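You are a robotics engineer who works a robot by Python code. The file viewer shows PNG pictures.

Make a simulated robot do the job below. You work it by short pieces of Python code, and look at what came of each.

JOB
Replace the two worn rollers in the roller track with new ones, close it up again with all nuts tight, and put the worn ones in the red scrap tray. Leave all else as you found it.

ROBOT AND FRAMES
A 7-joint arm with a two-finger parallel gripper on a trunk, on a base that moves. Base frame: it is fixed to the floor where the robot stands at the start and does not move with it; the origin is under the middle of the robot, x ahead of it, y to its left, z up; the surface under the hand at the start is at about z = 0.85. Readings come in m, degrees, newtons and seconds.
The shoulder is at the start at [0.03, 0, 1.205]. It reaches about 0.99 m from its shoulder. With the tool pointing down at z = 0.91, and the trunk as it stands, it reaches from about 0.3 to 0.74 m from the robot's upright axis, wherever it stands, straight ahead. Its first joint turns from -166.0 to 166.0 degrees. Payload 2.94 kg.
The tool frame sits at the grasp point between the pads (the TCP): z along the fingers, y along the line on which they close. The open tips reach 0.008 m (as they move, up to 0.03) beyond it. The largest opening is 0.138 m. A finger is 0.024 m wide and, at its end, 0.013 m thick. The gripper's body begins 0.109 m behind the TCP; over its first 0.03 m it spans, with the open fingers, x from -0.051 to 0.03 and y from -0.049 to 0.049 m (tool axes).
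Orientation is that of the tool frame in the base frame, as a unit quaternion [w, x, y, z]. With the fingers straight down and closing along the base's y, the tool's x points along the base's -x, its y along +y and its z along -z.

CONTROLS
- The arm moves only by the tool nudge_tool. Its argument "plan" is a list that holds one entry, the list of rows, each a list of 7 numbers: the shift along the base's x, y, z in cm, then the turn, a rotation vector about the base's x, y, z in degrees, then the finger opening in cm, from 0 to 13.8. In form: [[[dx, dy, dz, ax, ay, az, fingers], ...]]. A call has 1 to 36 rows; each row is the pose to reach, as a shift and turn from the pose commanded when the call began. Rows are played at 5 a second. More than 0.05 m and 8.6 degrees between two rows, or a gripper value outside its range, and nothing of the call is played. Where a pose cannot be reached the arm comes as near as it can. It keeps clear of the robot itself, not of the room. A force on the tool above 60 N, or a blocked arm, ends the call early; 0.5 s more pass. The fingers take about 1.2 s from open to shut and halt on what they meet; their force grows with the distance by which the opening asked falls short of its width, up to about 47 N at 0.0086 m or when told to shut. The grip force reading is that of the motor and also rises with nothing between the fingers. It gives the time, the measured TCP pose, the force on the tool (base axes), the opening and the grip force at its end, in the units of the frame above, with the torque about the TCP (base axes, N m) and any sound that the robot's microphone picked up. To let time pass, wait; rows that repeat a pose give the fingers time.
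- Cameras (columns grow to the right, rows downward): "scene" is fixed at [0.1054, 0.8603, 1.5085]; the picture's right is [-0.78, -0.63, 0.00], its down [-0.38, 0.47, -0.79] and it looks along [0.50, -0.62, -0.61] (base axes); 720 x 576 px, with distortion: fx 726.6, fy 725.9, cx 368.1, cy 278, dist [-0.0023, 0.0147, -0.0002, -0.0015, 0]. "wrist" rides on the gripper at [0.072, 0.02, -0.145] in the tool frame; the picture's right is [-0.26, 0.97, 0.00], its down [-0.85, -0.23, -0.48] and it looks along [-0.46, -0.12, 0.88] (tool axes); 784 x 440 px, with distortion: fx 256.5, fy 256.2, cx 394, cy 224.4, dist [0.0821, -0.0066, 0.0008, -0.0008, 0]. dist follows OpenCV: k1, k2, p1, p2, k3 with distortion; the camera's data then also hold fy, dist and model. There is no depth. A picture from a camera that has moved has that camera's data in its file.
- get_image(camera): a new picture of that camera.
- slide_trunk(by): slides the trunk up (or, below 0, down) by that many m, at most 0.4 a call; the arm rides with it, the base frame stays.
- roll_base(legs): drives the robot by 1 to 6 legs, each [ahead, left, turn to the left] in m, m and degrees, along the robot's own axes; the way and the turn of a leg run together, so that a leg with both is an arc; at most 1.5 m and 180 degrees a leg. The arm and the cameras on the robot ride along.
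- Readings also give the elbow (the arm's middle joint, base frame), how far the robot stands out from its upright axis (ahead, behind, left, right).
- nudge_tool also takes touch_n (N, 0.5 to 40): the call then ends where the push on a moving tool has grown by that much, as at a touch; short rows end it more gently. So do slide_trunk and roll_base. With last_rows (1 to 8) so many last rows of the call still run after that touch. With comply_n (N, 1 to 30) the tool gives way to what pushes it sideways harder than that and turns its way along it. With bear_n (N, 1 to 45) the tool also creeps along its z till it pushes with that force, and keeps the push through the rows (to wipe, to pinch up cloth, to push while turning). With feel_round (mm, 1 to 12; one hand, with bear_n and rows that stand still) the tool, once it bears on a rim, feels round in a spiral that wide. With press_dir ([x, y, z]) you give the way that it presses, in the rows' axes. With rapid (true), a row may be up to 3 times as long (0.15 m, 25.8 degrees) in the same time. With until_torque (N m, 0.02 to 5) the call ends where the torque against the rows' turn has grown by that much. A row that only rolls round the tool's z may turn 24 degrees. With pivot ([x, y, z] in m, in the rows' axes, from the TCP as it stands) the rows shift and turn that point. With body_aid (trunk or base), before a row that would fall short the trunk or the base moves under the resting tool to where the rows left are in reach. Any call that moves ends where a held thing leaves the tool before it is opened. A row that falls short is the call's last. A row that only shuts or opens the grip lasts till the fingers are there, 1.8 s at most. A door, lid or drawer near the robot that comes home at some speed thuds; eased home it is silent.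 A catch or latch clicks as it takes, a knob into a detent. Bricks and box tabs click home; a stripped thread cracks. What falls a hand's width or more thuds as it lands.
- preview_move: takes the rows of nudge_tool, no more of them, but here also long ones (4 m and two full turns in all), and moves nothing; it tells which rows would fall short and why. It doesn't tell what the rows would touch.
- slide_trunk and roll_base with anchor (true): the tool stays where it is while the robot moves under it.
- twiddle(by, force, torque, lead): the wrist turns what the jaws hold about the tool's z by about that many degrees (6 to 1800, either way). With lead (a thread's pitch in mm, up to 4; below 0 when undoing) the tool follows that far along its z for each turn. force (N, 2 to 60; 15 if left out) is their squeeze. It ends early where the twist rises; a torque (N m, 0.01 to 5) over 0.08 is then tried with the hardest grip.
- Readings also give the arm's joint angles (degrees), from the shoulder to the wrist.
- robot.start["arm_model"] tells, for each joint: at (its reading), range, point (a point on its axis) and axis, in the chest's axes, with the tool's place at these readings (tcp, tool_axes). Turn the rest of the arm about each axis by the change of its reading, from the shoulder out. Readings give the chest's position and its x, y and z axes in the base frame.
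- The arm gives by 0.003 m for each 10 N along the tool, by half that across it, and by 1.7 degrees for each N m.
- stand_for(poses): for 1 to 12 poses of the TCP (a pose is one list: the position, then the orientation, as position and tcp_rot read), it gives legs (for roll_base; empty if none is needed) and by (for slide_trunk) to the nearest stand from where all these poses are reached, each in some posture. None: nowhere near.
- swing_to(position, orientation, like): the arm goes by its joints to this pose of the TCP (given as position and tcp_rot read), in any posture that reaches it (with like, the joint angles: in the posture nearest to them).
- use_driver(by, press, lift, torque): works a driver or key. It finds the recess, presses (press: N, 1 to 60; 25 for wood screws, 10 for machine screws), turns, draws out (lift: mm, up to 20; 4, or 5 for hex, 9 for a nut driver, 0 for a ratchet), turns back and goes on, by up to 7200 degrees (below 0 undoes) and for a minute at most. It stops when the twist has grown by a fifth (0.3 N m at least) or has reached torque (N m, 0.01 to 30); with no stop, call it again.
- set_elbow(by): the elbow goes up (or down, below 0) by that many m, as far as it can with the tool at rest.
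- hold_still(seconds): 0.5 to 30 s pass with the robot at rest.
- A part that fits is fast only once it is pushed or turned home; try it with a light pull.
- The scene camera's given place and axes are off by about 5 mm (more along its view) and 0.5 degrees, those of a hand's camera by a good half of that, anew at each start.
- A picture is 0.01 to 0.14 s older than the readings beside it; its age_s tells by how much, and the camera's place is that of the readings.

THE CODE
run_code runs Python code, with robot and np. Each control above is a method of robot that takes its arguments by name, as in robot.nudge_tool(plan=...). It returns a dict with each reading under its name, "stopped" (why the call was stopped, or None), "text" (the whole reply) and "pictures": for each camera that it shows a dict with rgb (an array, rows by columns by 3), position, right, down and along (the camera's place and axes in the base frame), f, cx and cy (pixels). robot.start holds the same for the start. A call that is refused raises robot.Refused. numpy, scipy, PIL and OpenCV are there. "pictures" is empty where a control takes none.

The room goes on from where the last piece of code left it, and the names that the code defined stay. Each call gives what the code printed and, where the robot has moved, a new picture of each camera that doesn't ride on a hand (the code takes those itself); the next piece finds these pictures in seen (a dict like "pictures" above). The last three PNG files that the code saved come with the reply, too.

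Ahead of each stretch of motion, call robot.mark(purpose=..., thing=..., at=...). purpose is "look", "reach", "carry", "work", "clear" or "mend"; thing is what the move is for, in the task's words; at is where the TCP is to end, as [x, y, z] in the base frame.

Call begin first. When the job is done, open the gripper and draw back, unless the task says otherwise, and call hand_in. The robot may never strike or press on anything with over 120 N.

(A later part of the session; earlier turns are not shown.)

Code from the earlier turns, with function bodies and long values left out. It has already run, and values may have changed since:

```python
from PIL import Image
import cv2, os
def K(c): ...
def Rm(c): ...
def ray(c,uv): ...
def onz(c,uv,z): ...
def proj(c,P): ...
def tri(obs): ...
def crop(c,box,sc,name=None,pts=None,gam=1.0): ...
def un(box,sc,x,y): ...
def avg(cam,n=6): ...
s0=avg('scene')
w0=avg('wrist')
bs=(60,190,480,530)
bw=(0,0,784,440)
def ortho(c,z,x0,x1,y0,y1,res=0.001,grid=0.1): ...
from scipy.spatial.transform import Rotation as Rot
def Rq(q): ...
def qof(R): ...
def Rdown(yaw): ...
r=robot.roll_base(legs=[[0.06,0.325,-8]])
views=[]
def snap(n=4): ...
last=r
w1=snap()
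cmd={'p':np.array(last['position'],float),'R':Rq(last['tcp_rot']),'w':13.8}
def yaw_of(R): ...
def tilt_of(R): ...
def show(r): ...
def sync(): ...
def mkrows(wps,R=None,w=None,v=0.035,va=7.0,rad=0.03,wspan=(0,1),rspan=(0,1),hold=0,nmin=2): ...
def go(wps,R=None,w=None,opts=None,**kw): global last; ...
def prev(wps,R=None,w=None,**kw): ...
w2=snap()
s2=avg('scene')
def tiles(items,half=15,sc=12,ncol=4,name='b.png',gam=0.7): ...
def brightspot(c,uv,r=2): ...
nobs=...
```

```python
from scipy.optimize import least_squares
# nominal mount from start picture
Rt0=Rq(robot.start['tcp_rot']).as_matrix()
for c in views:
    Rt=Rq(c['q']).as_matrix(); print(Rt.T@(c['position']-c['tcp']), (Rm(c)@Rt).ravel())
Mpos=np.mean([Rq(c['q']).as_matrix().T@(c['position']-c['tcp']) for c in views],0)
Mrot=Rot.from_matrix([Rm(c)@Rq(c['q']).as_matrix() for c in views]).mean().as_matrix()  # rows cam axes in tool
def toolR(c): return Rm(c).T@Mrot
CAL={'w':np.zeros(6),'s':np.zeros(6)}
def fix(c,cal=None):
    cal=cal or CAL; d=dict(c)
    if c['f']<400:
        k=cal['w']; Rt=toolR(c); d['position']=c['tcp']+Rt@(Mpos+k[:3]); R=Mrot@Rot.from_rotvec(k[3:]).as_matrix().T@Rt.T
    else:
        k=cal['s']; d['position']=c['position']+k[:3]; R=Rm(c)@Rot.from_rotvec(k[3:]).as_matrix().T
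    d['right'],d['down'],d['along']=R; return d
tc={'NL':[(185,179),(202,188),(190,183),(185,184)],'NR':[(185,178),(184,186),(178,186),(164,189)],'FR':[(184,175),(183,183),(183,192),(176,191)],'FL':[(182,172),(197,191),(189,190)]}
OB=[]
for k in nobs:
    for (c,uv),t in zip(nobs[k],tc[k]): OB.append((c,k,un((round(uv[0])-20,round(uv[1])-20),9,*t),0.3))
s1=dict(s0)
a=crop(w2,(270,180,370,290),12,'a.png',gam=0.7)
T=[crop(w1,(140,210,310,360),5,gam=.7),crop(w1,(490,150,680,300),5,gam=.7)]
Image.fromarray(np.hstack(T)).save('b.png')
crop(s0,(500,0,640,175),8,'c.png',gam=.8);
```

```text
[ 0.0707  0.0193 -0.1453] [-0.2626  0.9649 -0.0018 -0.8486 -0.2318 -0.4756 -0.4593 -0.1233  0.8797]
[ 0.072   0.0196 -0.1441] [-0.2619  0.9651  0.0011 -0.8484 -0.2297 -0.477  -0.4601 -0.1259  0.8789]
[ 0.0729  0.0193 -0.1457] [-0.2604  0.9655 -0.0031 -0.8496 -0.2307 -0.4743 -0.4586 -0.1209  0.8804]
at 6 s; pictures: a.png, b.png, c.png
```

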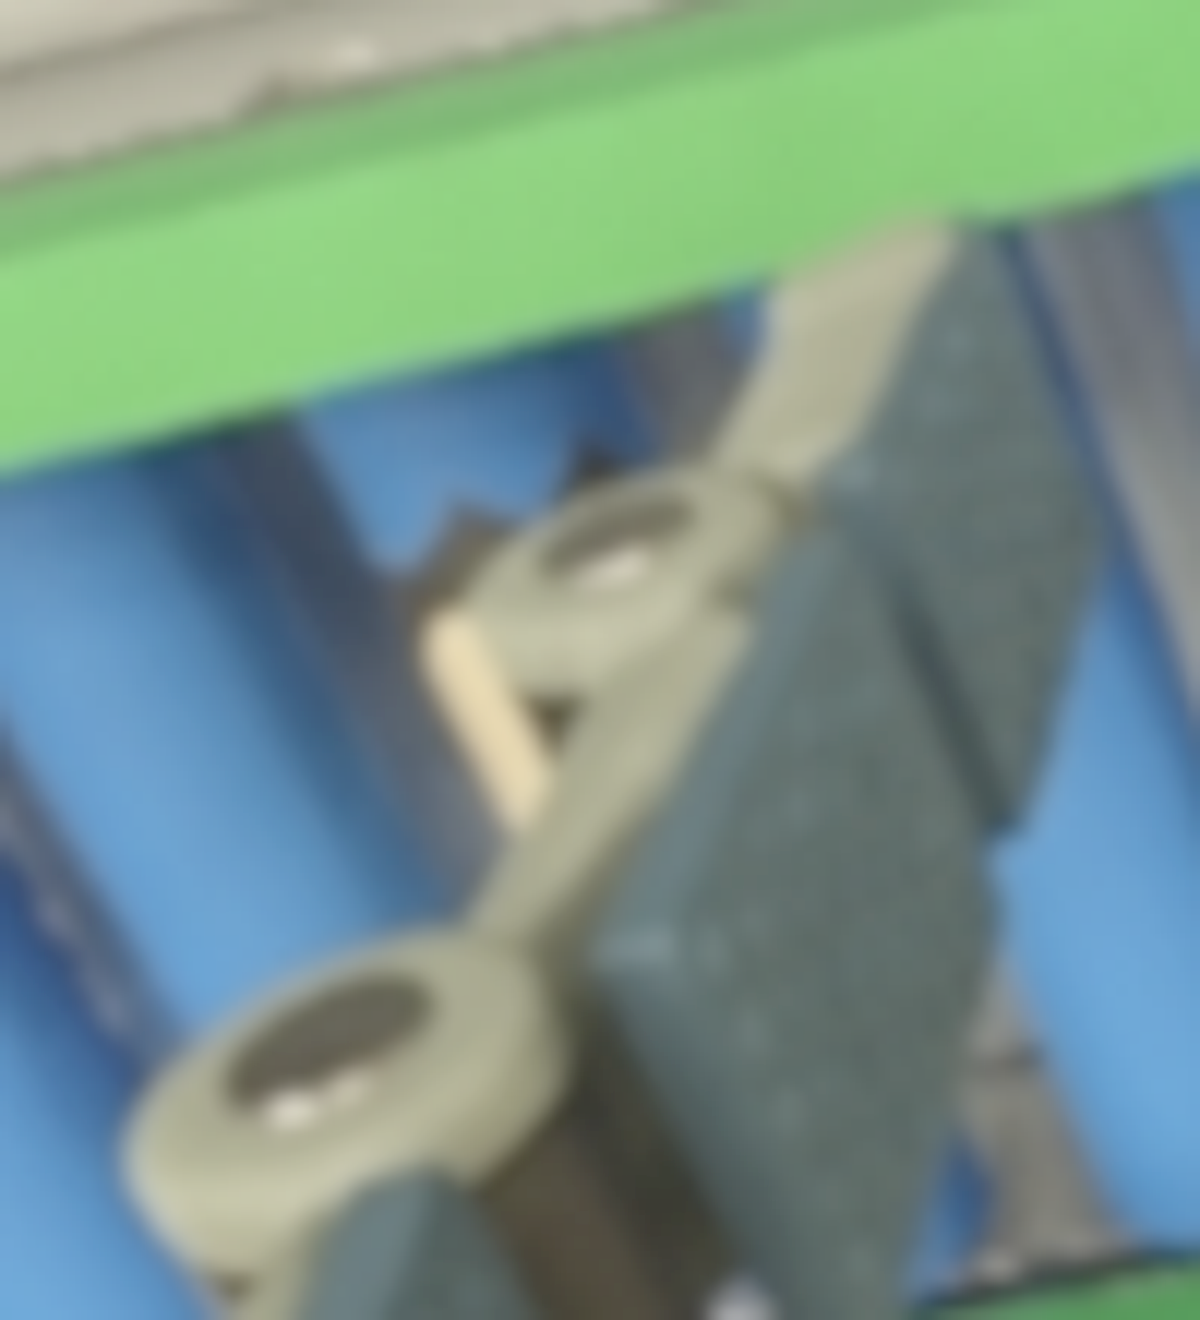

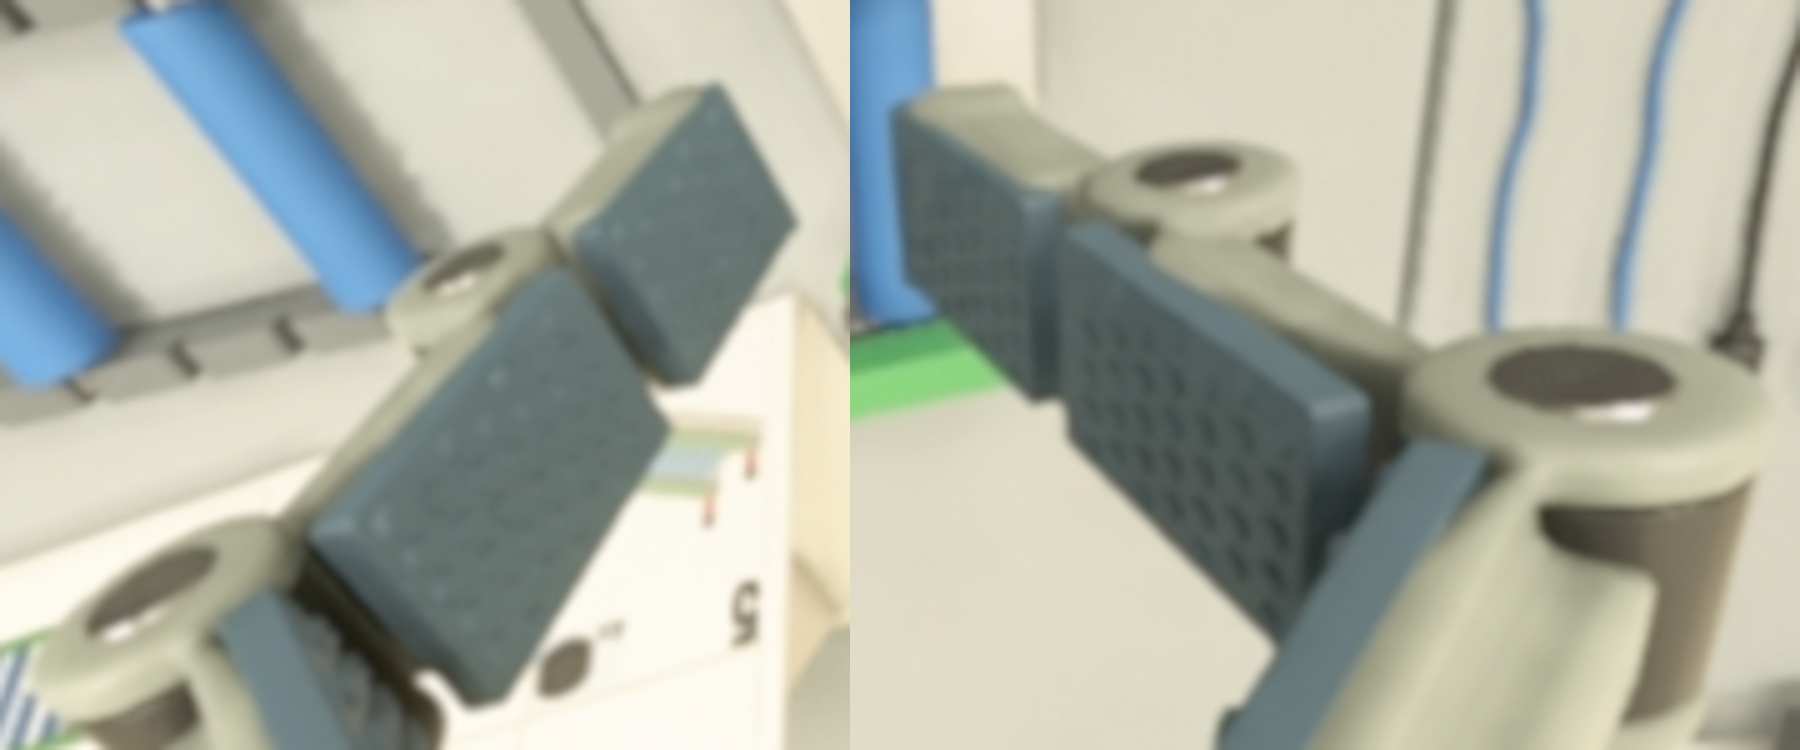

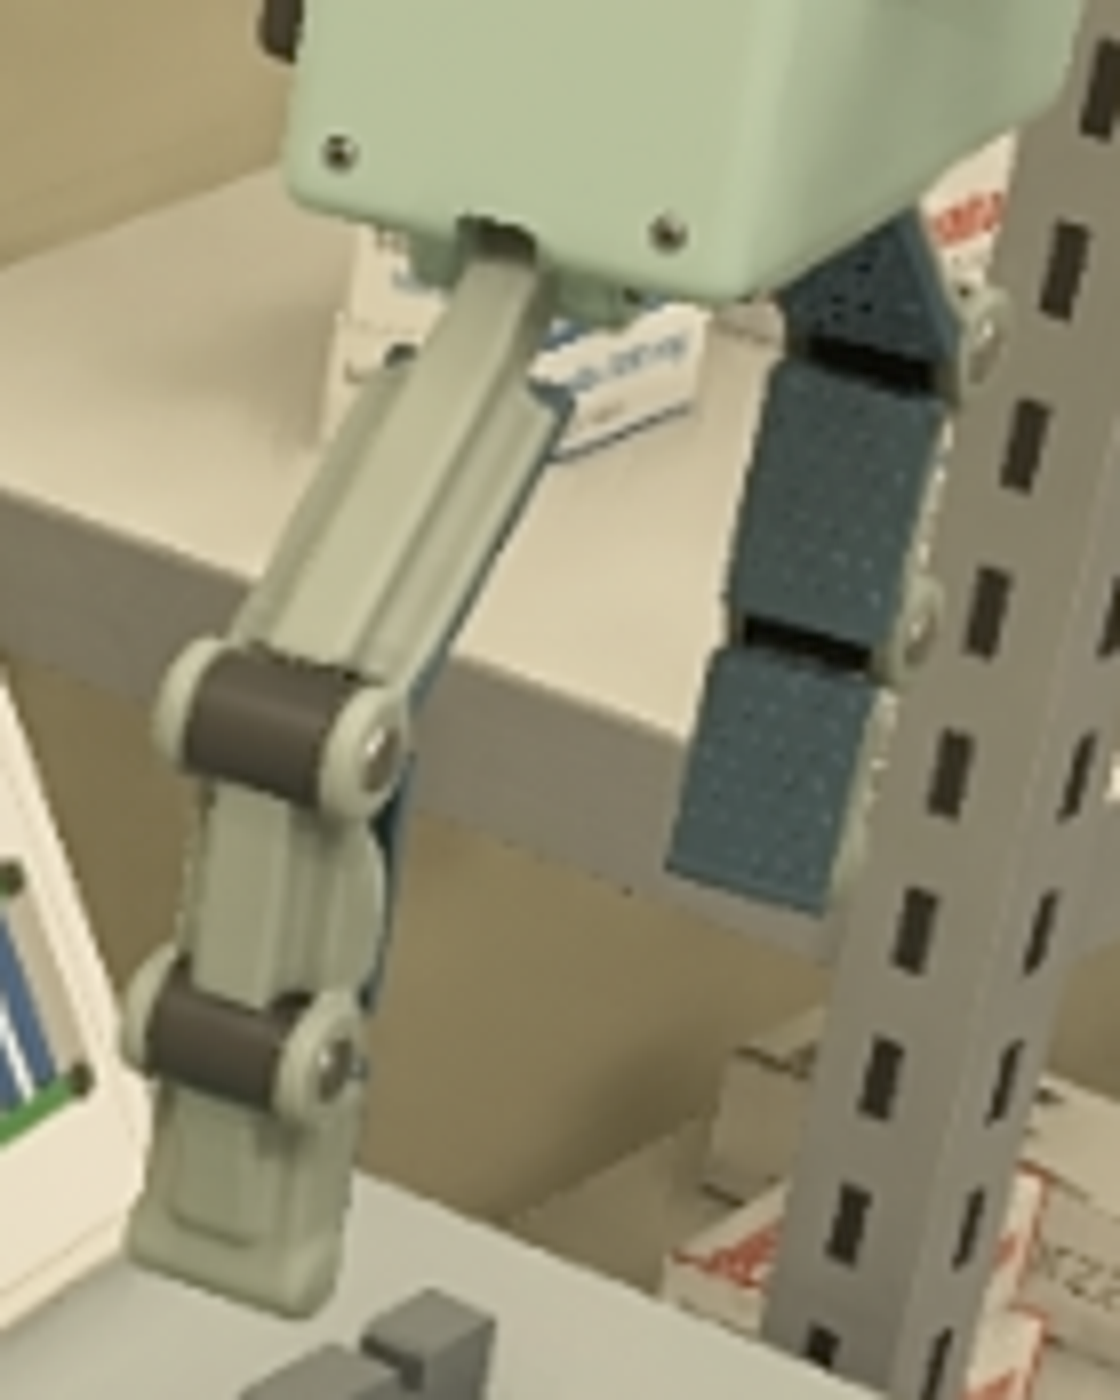

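```python
Mpos=np.array([0.072,0.02,-0.145]); Mrot=Rm(w0)@Rot.from_matrix(np.array(robot.start['arm_model']['tool_axes']).T).as_matrix()
def tcp_of(c): Rt=toolR(c); return c['position']-Rt@Mpos,Rt
for c in views:
    c['tcp'],Rt=tcp_of(c); print(c['tcp'],yaw_of(Rot.from_matrix(Rt)),tilt_of(Rot.from_matrix(Rt)))
def snap(n=4):
    c=avg('wrist',n); c['tcp'],c['Rt']=tcp_of(c); c['width']=last['width']; views.append(c); return c
def pose():
    c=robot.get_image(camera='wrist')['pictures']['wrist']; p,Rt=tcp_of(c); return p,Rot.from_matrix(Rt)
def sync():
    cmd['p'],cmd['R']=pose()
def show(r):
    p,R=pose()
    print('t',r['t'],'pos',p,'yaw %.2f'%yaw_of(R),'tilt',np.round(tilt_of(R),2),'F',r['ft_force'],'M',r['moment'],'w',r['width'],'g',r['gripper_force'],'J',r['joint angles'],'stop:',r['stopped'])
    extra=[l for l in r['text'].split('\n') if l.split(':')[0] not in ('t','position','tcp_rot','ft_force','moment','width','gripper_force','joint angles','elbow','trunk travel left (down, up)','robot x, y, heading','stands out','chest position','chest axes')]
    if extra: print('   ',extra)
# finger observations: (camera, view giving tool pose, name, signs(x,y), uv, sigma)
b2=(330,135); bl=(270,180); bs2=(110,350); bL=(140,210); bR=(490,150); bs0=(500,0)
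FO=[(w2,w2,'pd50',(1,1),un(b2,9,1091,515),.4),(w2,w2,'pp50',(1,1),un(b2,9,1284,820),.4),(w2,w2,'pd50',(1,-1),un(bl,12,620,543),.4),(w2,w2,'pp50',(1,-1),un(bl,12,330,1048),.4),
(w2,w2,'tip50',(1,-1),un(bl,12,990,220),.7),(w2,w2,'tip50',(-1,-1),un(bl,12,1112,530),.7),(w2,w2,'tip50',(1,1),un(b2,9,828,402),.7),
(s2,w2,'pp50',(1,1),un(bs2,11,171,300),.4),(s2,w2,'pd50',(1,1),un(bs2,11,288,644),.4),(s2,w2,'pd50',(1,-1),un(bs2,11,1116,163),.4),(s2,w2,'pp50',(1,-1),un((60,250),5,731,415),.4),
(s2,w2,'tip50',(1,-1),un(bs2,11,1038,535),.7),(s2,w2,'tip50',(-1,-1),un(bs2,11,888,388),.7),(s2,w2,'tip50',(1,1),un(bs2,11,505,858),1),
(w1,w1,'pdO',(1,-1),un(bL,5,465,270),.4),(w1,w1,'ppO',(1,-1),un(bL,5,152,594),.4),(w1,w1,'pdO',(1,1),un(bR,5,1188-850,172),.4),(w1,w1,'ppO',(1,1),un(bR,5,1582-850,383),.4),
(w1,w1,'tipO',(1,-1),un(bL,5,720,80),.6),(w1,w1,'tipO',(-1,-1),un(bL,5,799,224),.6),(w1,w1,'tipO',(1,1),un(bR,5,891-850,104),.6),(w1,w1,'tipO',(-1,1),un(bR,5,905-850,282),.6),
(s0,w0,'pdO',(1,1),un(bs0,8,333,1066),.6),(s0,w0,'ppO',(1,1),un(bs0,8,378,756),.6),(s0,w0,'pdO',(1,-1),un(bs0,8,922,625),.8),(s0,w0,'ppO',(1,-1),un(bs0,8,985,335),.8),
(s0,w0,'tipO',(1,-1),un(bs0,8,822,916),.7),(s0,w0,'tipO',(-1,-1),un(bs0,8,665,868),.7)]
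PT={'NL':[.546,.635,.935],'NR':[.494,.256,.936],'FL':[.697,.616,.935],'FR':[.645,.235,.935],
'pd50':[.016,.035,-.005],'pp50':[.016,.035,-.04],'tip50':[.012,.025,.028],'pdO':[.016,.08,-.025],'ppO':[.016,.08,-.06],'tipO':[.012,.069,.008]}
PT={k:np.array(v) for k,v in PT.items()}
def BA(extra=None,verbose=True):
    names=list(PT)
    def unp(x): return {'w':x[:6],'s':x[6:12]},{k:x[12+3*i:15+3*i] for i,k in enumerate(names)}
    def res(x):
        cal,P=unp(x); fc={}
        def F(c):
            if id(c) not in fc: fc[id(c)]=fix(c,cal)
            return fc[id(c)]
        r=[x[:3]/.003,x[3:6]/np.radians(.3),x[6:9]/.007,x[9:12]/np.radians(.5)]
        for c,k,uv,sg in OB: r.append((proj(F(c),P[k])[0]-uv)/sg)
        for c,v,k,sg2,uv,sg in FO:
            r.append((proj(F(c),v['tcp']+toolR(v)@(P[k]*[sg2[0],sg2[1],1]))[0]-uv)/sg)
        r.append([(P['NL'][2]-P[k][2])/.0003 for k in ('NR','FL','FR')])
        r.append((P['NL']-P['NR']-P['FL']+P['FR'])[:2]/.0003)
        r.append([(P['NL']-P['NR'])@(P['FL']-P['NL'])/.38/.0003])
        r.append([(P['pd50'][0]-P['pdO'][0])/.0001,(P['pp50'][0]-P['ppO'][0])/.0001,(P['tip50'][0]-P['tipO'][0])/.0001])
        if extra: r.append(extra(P))
        return np.concatenate([np.ravel(a) for a in r])
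    x0=np.r_[CAL['w'],CAL['s'],np.concatenate([PT[k] for k in names])]
    o=least_squares(res,x0,x_scale=0.001,loss='soft_l1',f_scale=2)
    cal,P=unp(o.x); CAL.update(cal); PT.update(P)
    sd=np.sqrt(np.diag(np.linalg.pinv(o.jac.T@o.jac)))
    print('cost',o.cost,len(o.fun),'w',CAL['w'][:3]*1000,np.degrees(CAL['w'][3:]),'+-',sd[:3]*1000,'\n s',CAL['s'][:3]*1000,np.degrees(CAL['s'][3:]))
    if verbose:
        for i,k in enumerate(names): print(k,P[k],np.round(sd[12+3*i:15+3*i]*1000,2))
        rr=o.fun[12:12+2*(len(OB)+len(FO))].reshape(-1,2)
        print([(n,np.round(e,1)) for n,e in zip([o_[1] for o_ in OB]+[f[2] for f in FO],rr) if np.abs(e).max()>1.8])
BA()
print(np.linalg.norm(PT['NL']-PT['NR']),np.linalg.norm(PT['NL']-PT['FL']))
```

```text
[0.389  0.1892 1.1612] -1.297960097283209e-15 [ 0.0057 -0.    ]
[0.4926 0.4524 1.1598] -7.641627090259365 [ 0.0405 -0.0802]
[0.5404 0.6277 1.0206] -7.780887830922646 [ 0.0652 -0.1378]
cost 23.864504527218962 107 w [0.3676 1.9119 1.2147] [-0.2395 -0.046   0.2609] +- [0.4661 0.1331 2.9046] 
 s [-4.4864 12.0736  7.2931] [0.5605 0.4963 0.2618]
NL [0.548  0.6403 0.9348] [0.47 0.27 2.94]
NR [0.4938 0.2594 0.9348] [0.52 0.41 2.93]
FL [0.6982 0.6189 0.9349] [0.55 0.33 2.95]
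FR [0.644  0.2381 0.9346] [0.57 0.45 2.95]
pd50 [ 0.013   0.0391 -0.008 ] [0.39 0.18 2.95]
pp50 [ 0.0128  0.0402 -0.048 ] [0.39 0.19 2.93]
tip50 [0.0118 0.0258 0.0294] [0.2  0.28 3.03]
pdO [ 0.013   0.083  -0.0296] [0.38 0.35 2.93]
ppO [ 0.0128  0.0841 -0.0697] [0.39 0.39 2.92]
tipO [0.0118 0.07   0.0076] [0.19 0.42 3.01]
[('NL', array([ 4.2, -1.3])), ('ppO', array([0.1, 1.9]))]
0.3846975602118281 0.15171543054650885
at 6 s; pictures: none, as the robot has not moved
```

```python
def ex(P): return [(P['tipO'][2]-0.008)/0.0005]
BA(ex,False)
def frame():
    global O,U,V,YAW,HS,HW
    O=np.mean([PT[k] for k in ('NL','NR','FL','FR')],0); O[2]=0
    U=PT['NL']-PT['NR']+PT['FL']-PT['FR']; U[2]=0; HS=np.linalg.norm(U)/4; U/=np.linalg.norm(U); V=np.array([U[1],-U[0],0]); HW=(PT['FL']+PT['FR']-PT['NL']-PT['NR'])@V/4
    YAW=np.degrees(np.arctan2(V[1],V[0])); print(O,YAW,HS,HW,PT['NL'][2])
frame()
def W(u,v,z): return O+u*U+v*V+np.array([0,0,z])
def UV(p): return np.array([(p-O)@U,(p-O)@V,p[2]])
S=fix(s0)
G=[((140,425),(180,433),1,-1,-1,0),((140,425),(216,553),1,-1,-1,1),((140,425),(232,593),1,-1,-1,2),((140,425),(288,802),1,-1,-1,3),((140,425),(100,337),1,-1,1,0),
((70,345),(118,325),1,1,1,0),((70,345),(183,400),1,1,-1,0),((70,345),(225,520),1,1,-1,1),((70,345),(242,560),1,1,-1,2),
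((390,265),(524,238),-1,-1,-1,0),((390,265),(514,360),-1,-1,-1,1),((390,265),(511,395),-1,-1,-1,2),((390,265),(495,595),-1,-1,-1,3),
((310,215),(530,238),-1,1,-1,0),((310,215),(530,352),-1,1,-1,1),((310,215),(530,385),-1,1,-1,2)]
def f(x): return np.concatenate([proj(S,W(a*x[0],b*HW+c*x[1],x[2+k]))[0]-un(bx,9,*p) for bx,p,a,b,c,k in G])
o=least_squares(f,[.2,.01,.915,.895,.89,.85],x_scale=.001); print(o.x,np.round(o.fun,1))
LH,WH,ZR,ZS,ZF,ZT=o.x
# nut size
for p in [(130,215),(385,200),(260,106),(230,305)]: print(np.linalg.norm(onz(S,un((140,425),9,*p),PT['NL'][2])-PT['NL']))
th=np.linspace(0,2*np.pi,24,endpoint=False)
def ring(p,r): return np.array(p)+r*np.c_[np.cos(th),np.sin(th),0*th]
pts=np.vstack([ring(PT[k]-[0,0,dz],.014) for k in ('NL','NR','FL','FR') for dz in (0,.012)])
a=np.vstack([np.hstack([crop(S,(140,425,200,485),12,pts=pts,gam=.7),crop(S,(70,345,130,405),12,pts=pts,gam=.7)]),np.hstack([crop(S,(405,265,465,325),12,pts=pts,gam=.7),crop(fix(w2),(15,245,75,305),12,pts=pts,gam=.7)])])
Image.fromarray(a).save('a.png')
def orthoT(c,z,u0,u1,v0,v1,res=0.0003,grid=0.02,gam=.8):
    us=np.arange(u1,u0,-res); vs=np.arange(v1,v0,-res)
    VV,UU=np.meshgrid(vs,us,indexing='ij'); P=O+UU[...,None]*U+VV[...,None]*V+np.array([0,0,z])
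    uv=proj(c,P.reshape(-1,3)).reshape(UU.shape+(2,)).astype(np.float32)
    a=cv2.remap(c['rgb'],uv[...,0],uv[...,1],cv2.INTER_CUBIC); a=(255*(a/255.)**gam).astype(np.uint8)
    if grid:
        for v in np.arange(np.ceil(v0/grid)*grid,v1,grid):
            r=int(round((v1-v)/res)); a[min(r,len(a)-1),::4]=(255,0,255); cv2.putText(a,'%d'%round(v*1000),(2,r-2),0,.45,(160,0,160),1)
        for u in np.arange(np.ceil(u0/grid)*grid,u1,grid):
            r=int(round((u1-u)/res)); a[::4,min(r,a.shape[1]-1)]=(255,0,255); cv2.putText(a,'%d'%round(u*1000),(r+2,14),0,.45,(160,0,160),1)
    return a
Image.fromarray(np.vstack([orthoT(fix(w1),ZF-0.005,-.23,.23,-.15,.17),orthoT(S,ZF,-.23,.23,-.12,.1)])).save('b.png')
```

```text
cost 23.871408478447428 108 w [0.3762 1.9126 1.5402] [-0.2398 -0.0454  0.2609] +- [0.4604 0.1331 0.9176] 
 s [-4.4907 12.0705  6.9673] [0.5611 0.4966 0.2618]
[0.596  0.4392 0.    ] -8.106376784109713 0.19233005135978534 0.07586839848807408 0.9344596588958021
[0.2097 0.0088 0.9184 0.8962 0.889  0.8488] [ 0.3 -0.1  0.2  0.2 -0.3  0.   0.  -0.1  0.3 -0.1  0.1 -0.2  0.   0.
  0.   0.2 -0.4  0.1 -0.   0.1 -0.  -0.5 -0.1 -0.2 -0.3  0.   0.2  0.
  0.2 -0.   0.1  0.3]
0.013750157607632157
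0.014014061999412965
0.01417305873875764
0.013502208156243287
at 6 s; pictures: a.png, b.png
```

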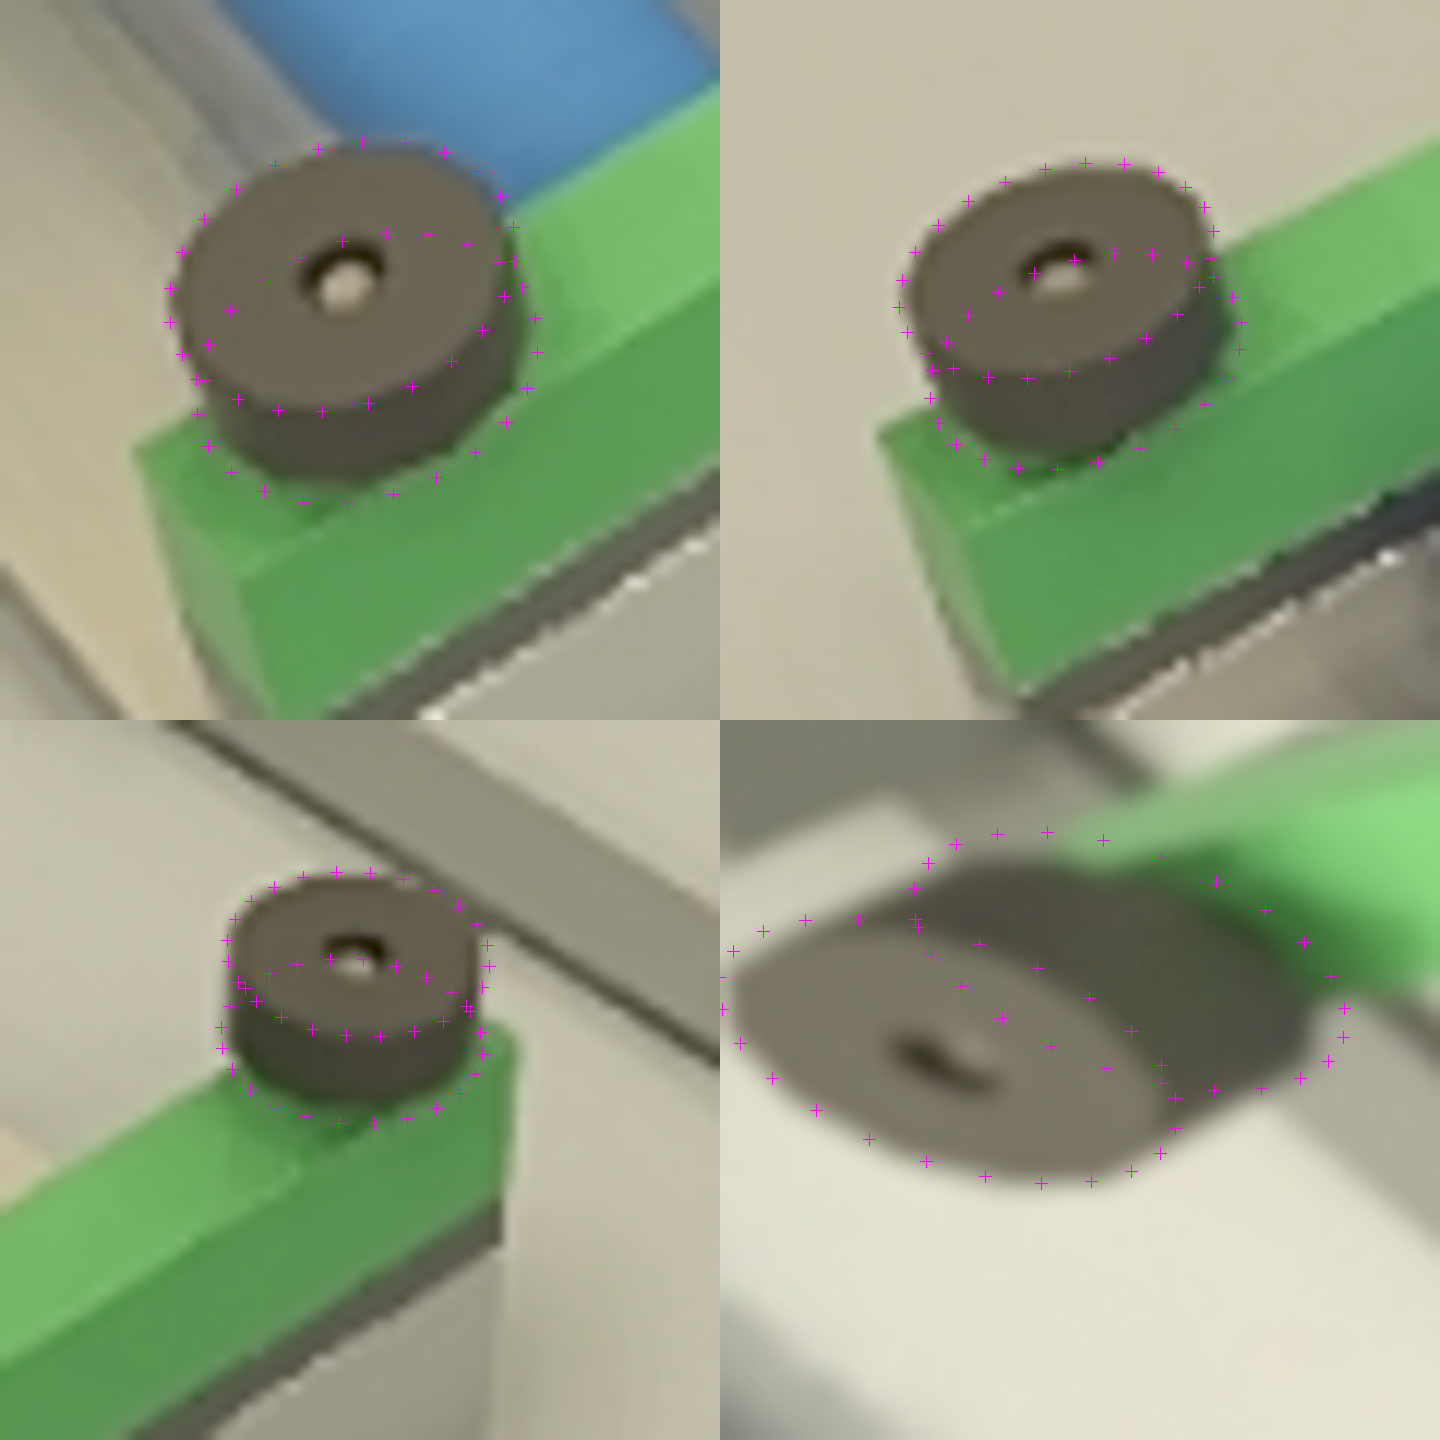

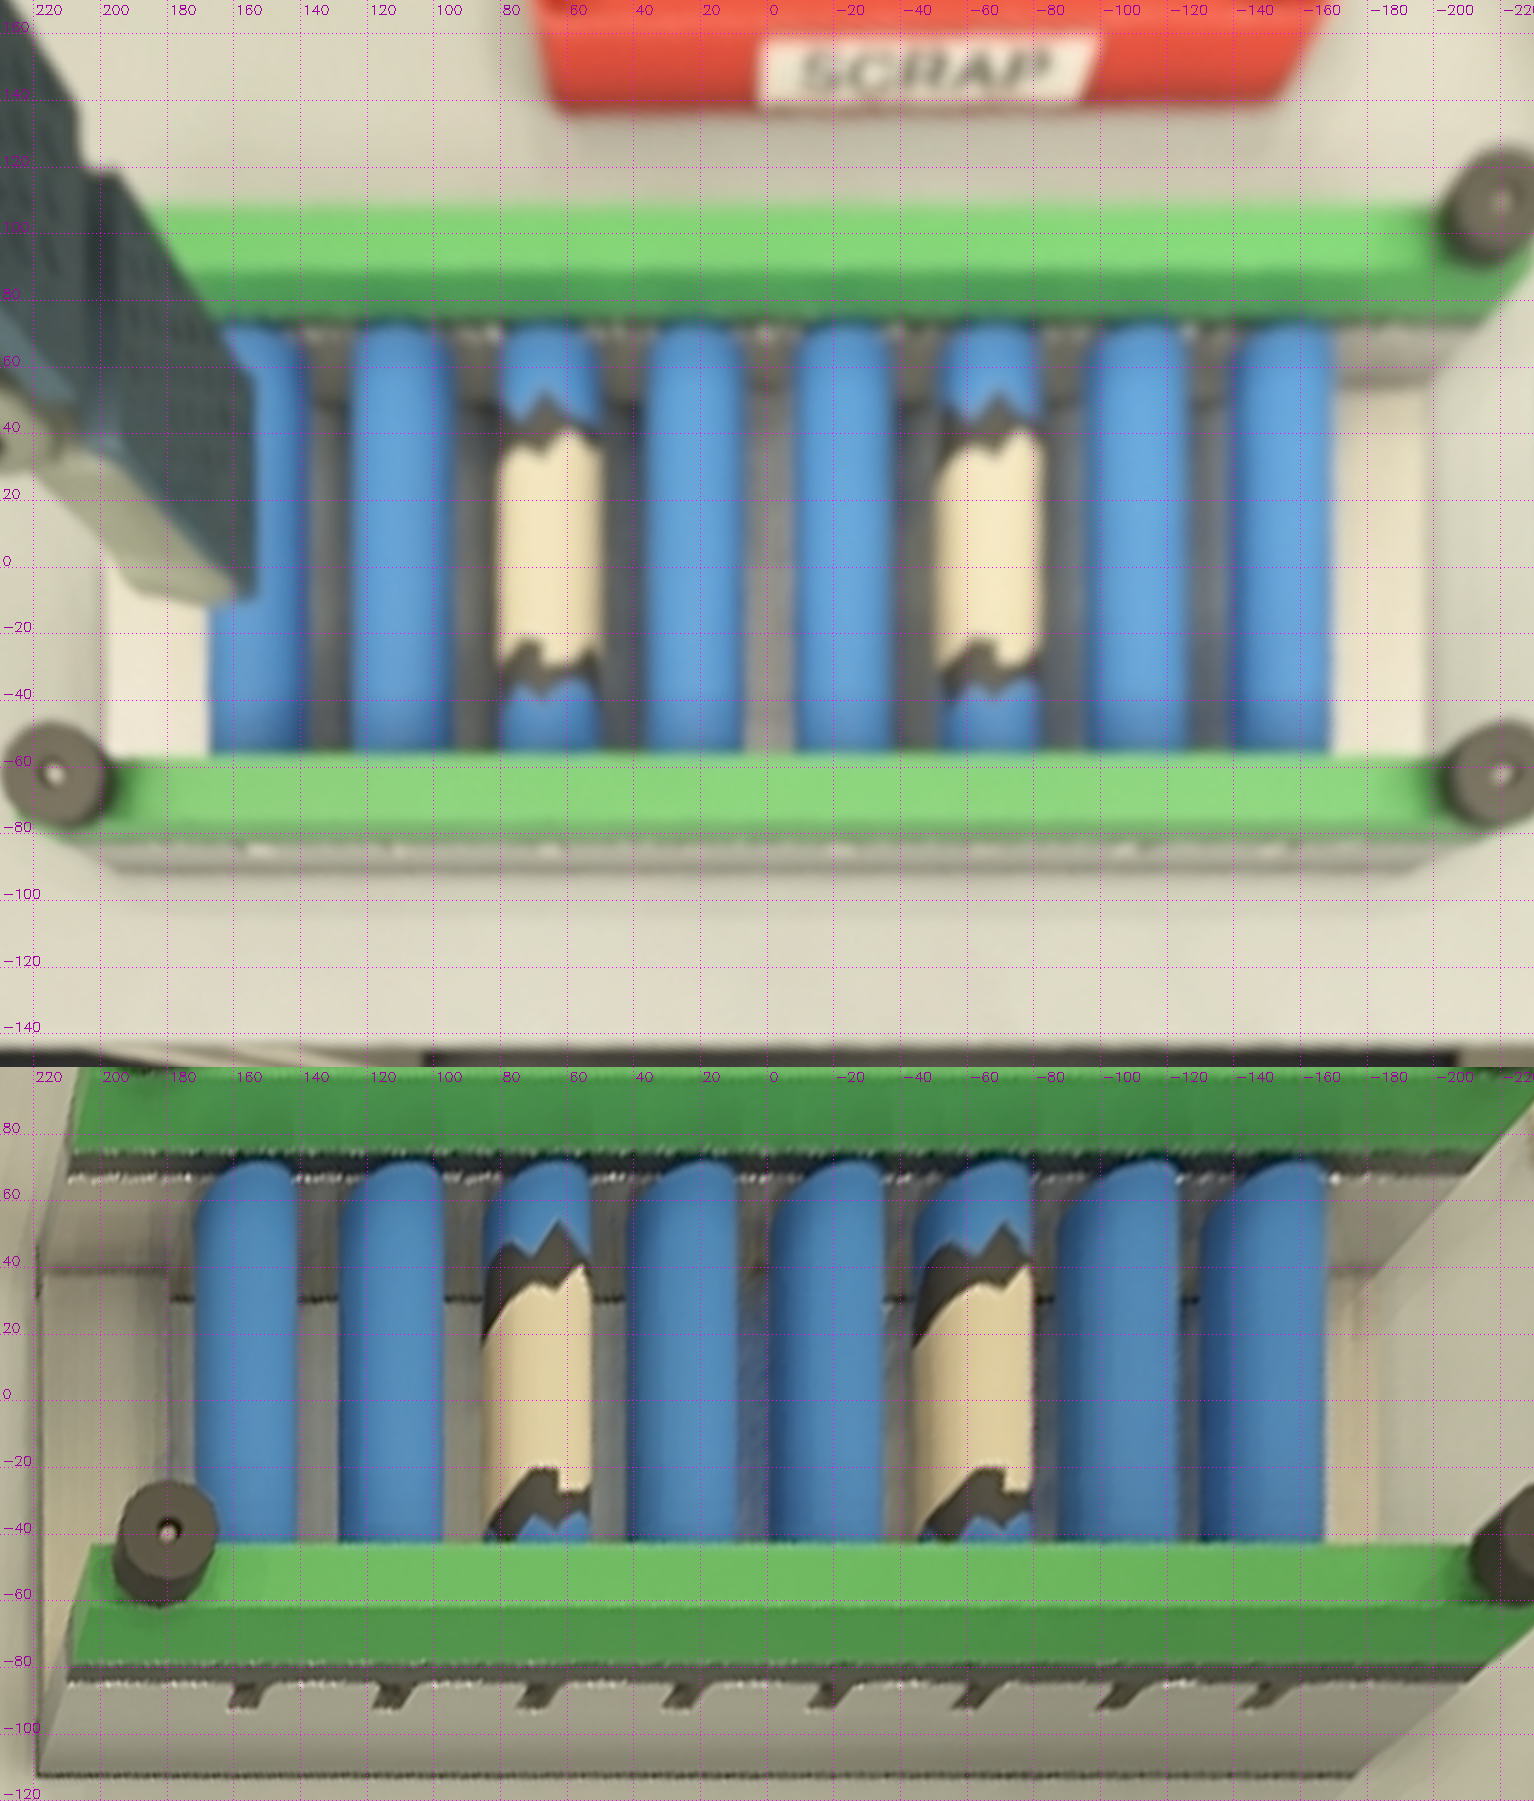

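```python
sync()
ZG=0.9522
p=PT['NL'].copy(); p[2]=ZG
robot.mark(purpose='reach',thing='near left nut',at=p.tolist())
go([p+[0,0,.03],p],Rdown(YAW),4.0,v=0.02)
w3=snap(); s3=avg('scene')
pts=np.vstack([ring(PT['NL'],.014),PT['NL']])
crop(fix(w3),(330,150,470,270),10,'a.png',pts=pts,gam=.7);
crop(fix(s3),(110,380,240,500),10,'b.png',gam=.7);
print(p)
```

```text
t 7.2 pos [0.5478 0.6394 0.9528] yaw -8.26 tilt [-0.18  0.01] F [0.2, 0.8, -0.9] M [0.02, 0.0, 0.02] w 0.0404 g 0.0 J [-23.7, 47.3, 30.1, 91.0, -28.7, 49.7, 65.1] stop: None
    ["joints allow a turn about the tool's z of: [170.0, -260.0]"]
[0.548  0.6403 0.9522]
at 7 s; pictures: scene, a.png, b.png
```

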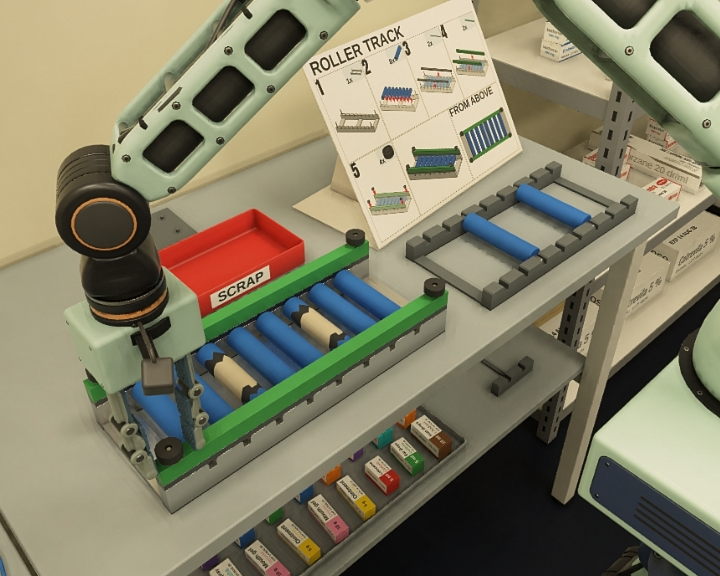

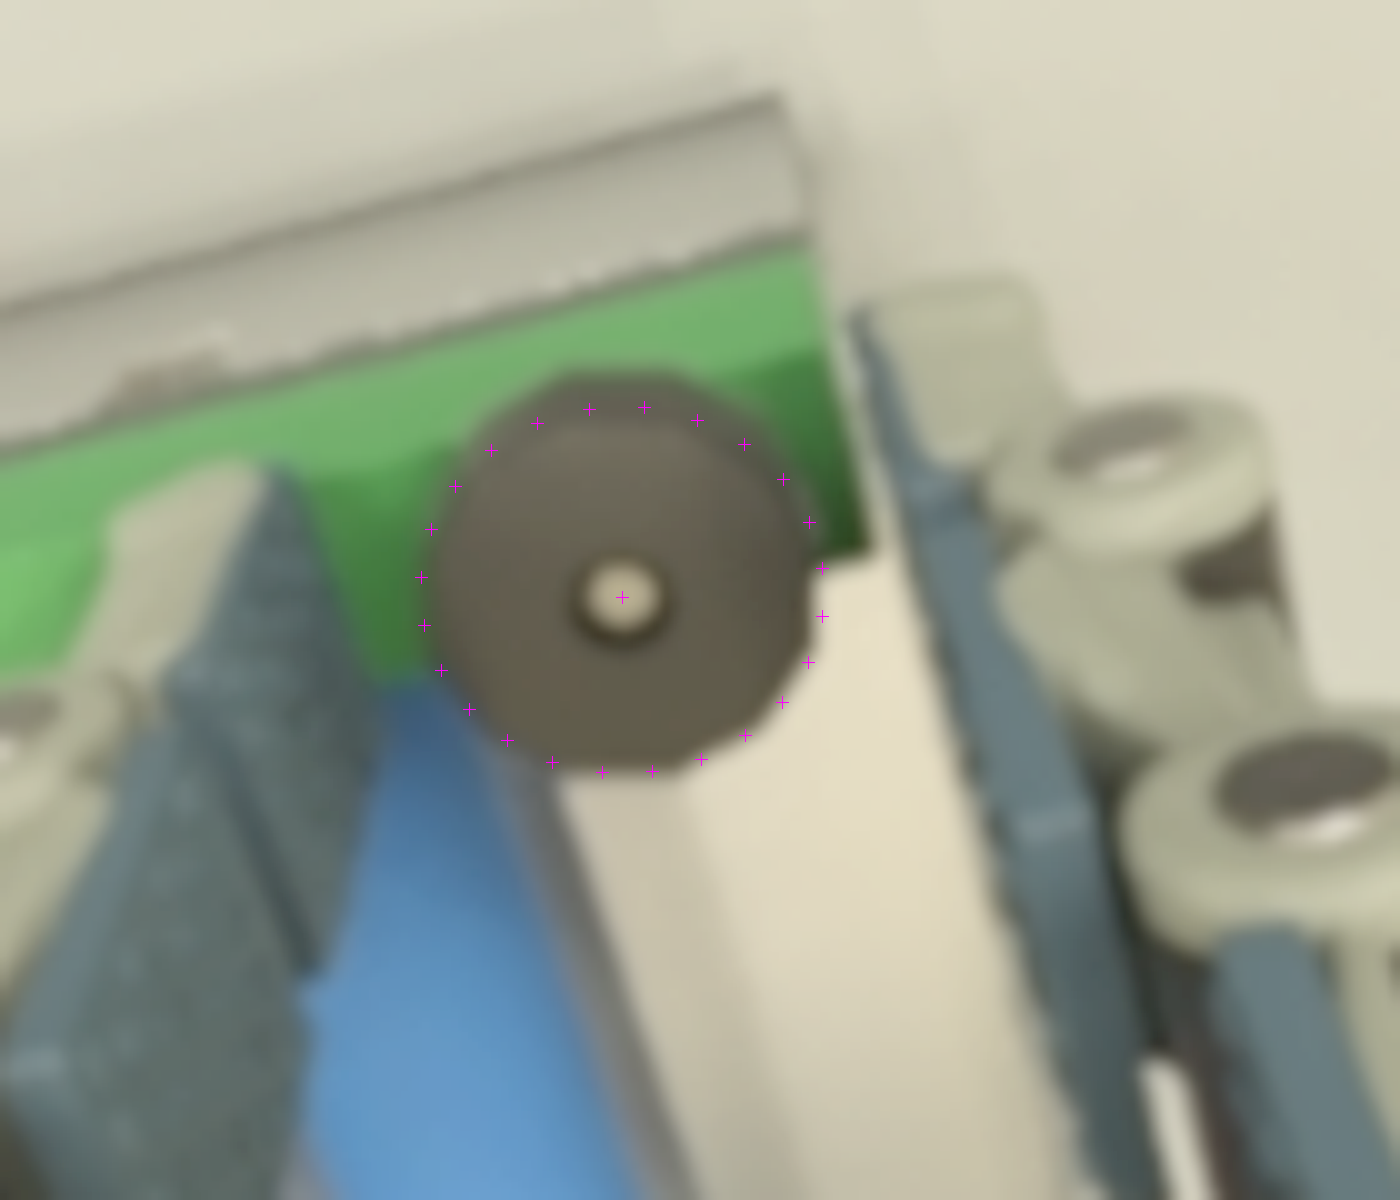

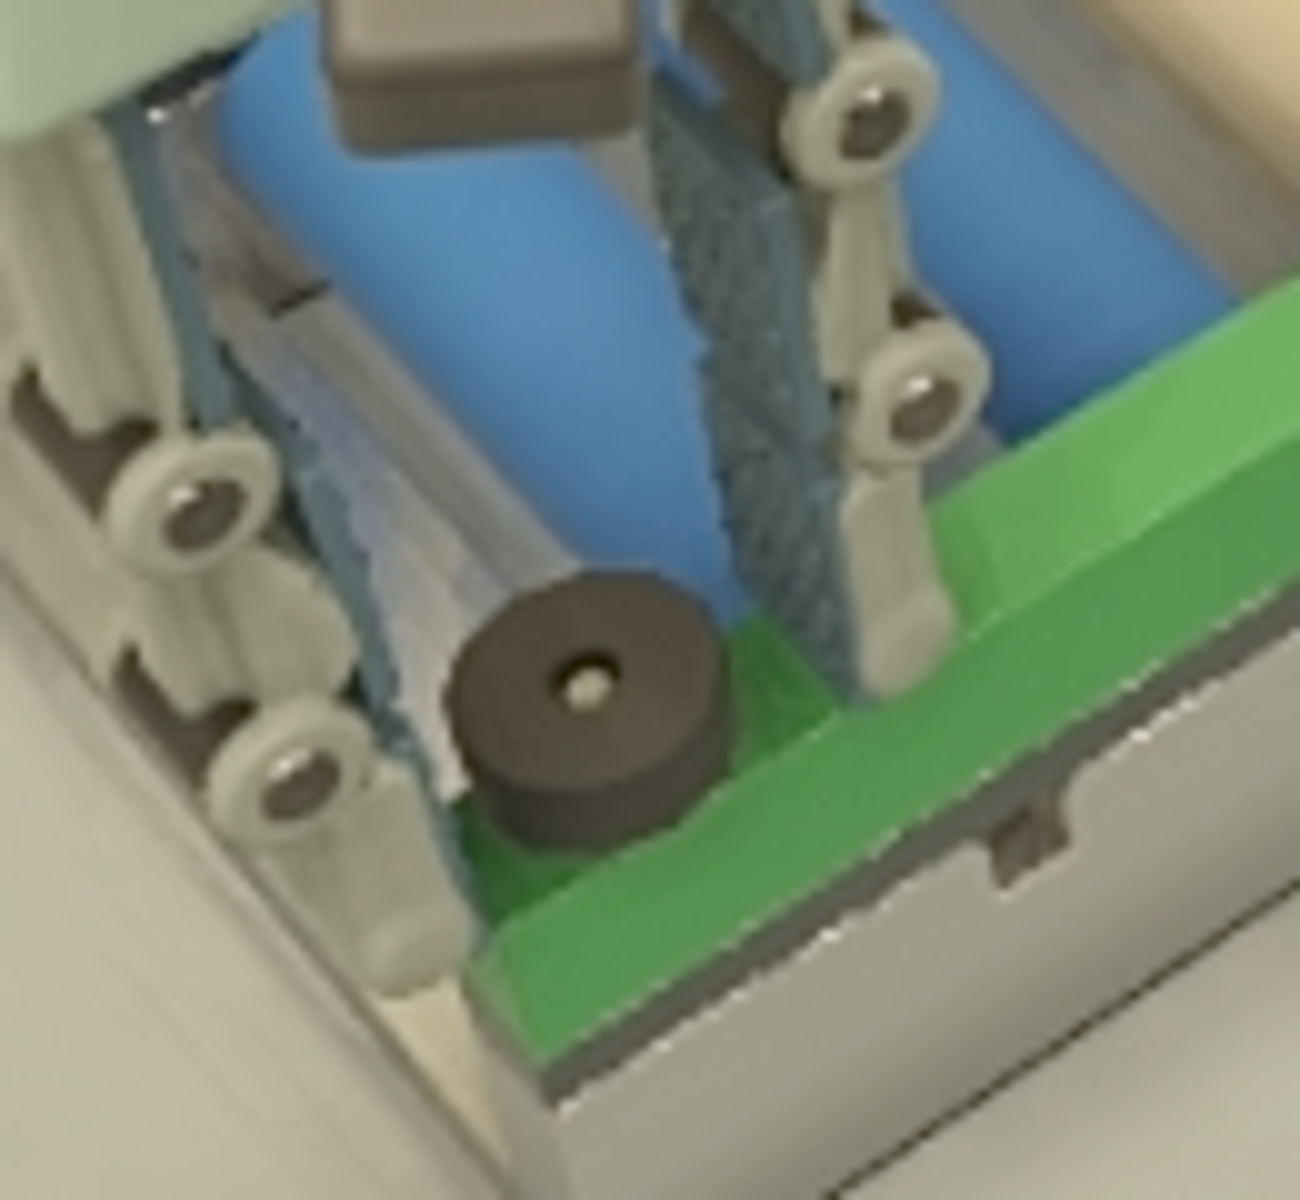

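```python
sync()
robot.mark(purpose='work',thing='near left nut',at=p.tolist())
go([p],Rdown(YAW),0.0,wspan=(0.3,1),nmin=3,hold=3)
go([p],Rdown(YAW+4),0.0,nmin=3,hold=2)
w4=snap()
crop(fix(w4),(330,150,470,270),10,'a.png',pts=pts,gam=.7);
```

```text
t 8.7 pos [0.548  0.6399 0.9525] yaw -8.27 tilt [-0.08  0.05] F [-1.2, 1.0, 2.1] M [-0.07, 0.05, 0.02] w 0.0279 g 46.2 J [-23.7, 47.4, 30.1, 90.8, -28.7, 49.7, 65.1] stop: None
    ['mean force: [-1.52, 0.68, 2.05]', "joints allow a turn about the tool's z of: [170.0, -260.0]"]
t 9.8 pos [0.5461 0.6392 0.9516] yaw -4.29 tilt [-0.16  0.07] F [-0.8, 1.1, -0.5] M [0.02, 0.02, -0.05] w 0.0279 g 46.7 J [-23.3, 47.6, 30.8, 90.8, -29.4, 49.9, 61.8] stop: None
    ['mean force: [-0.73, 0.95, -0.31]', "joints allow a turn about the tool's z of: [170.0, -250.0]"]
at 10 s; pictures: scene, a.png
```

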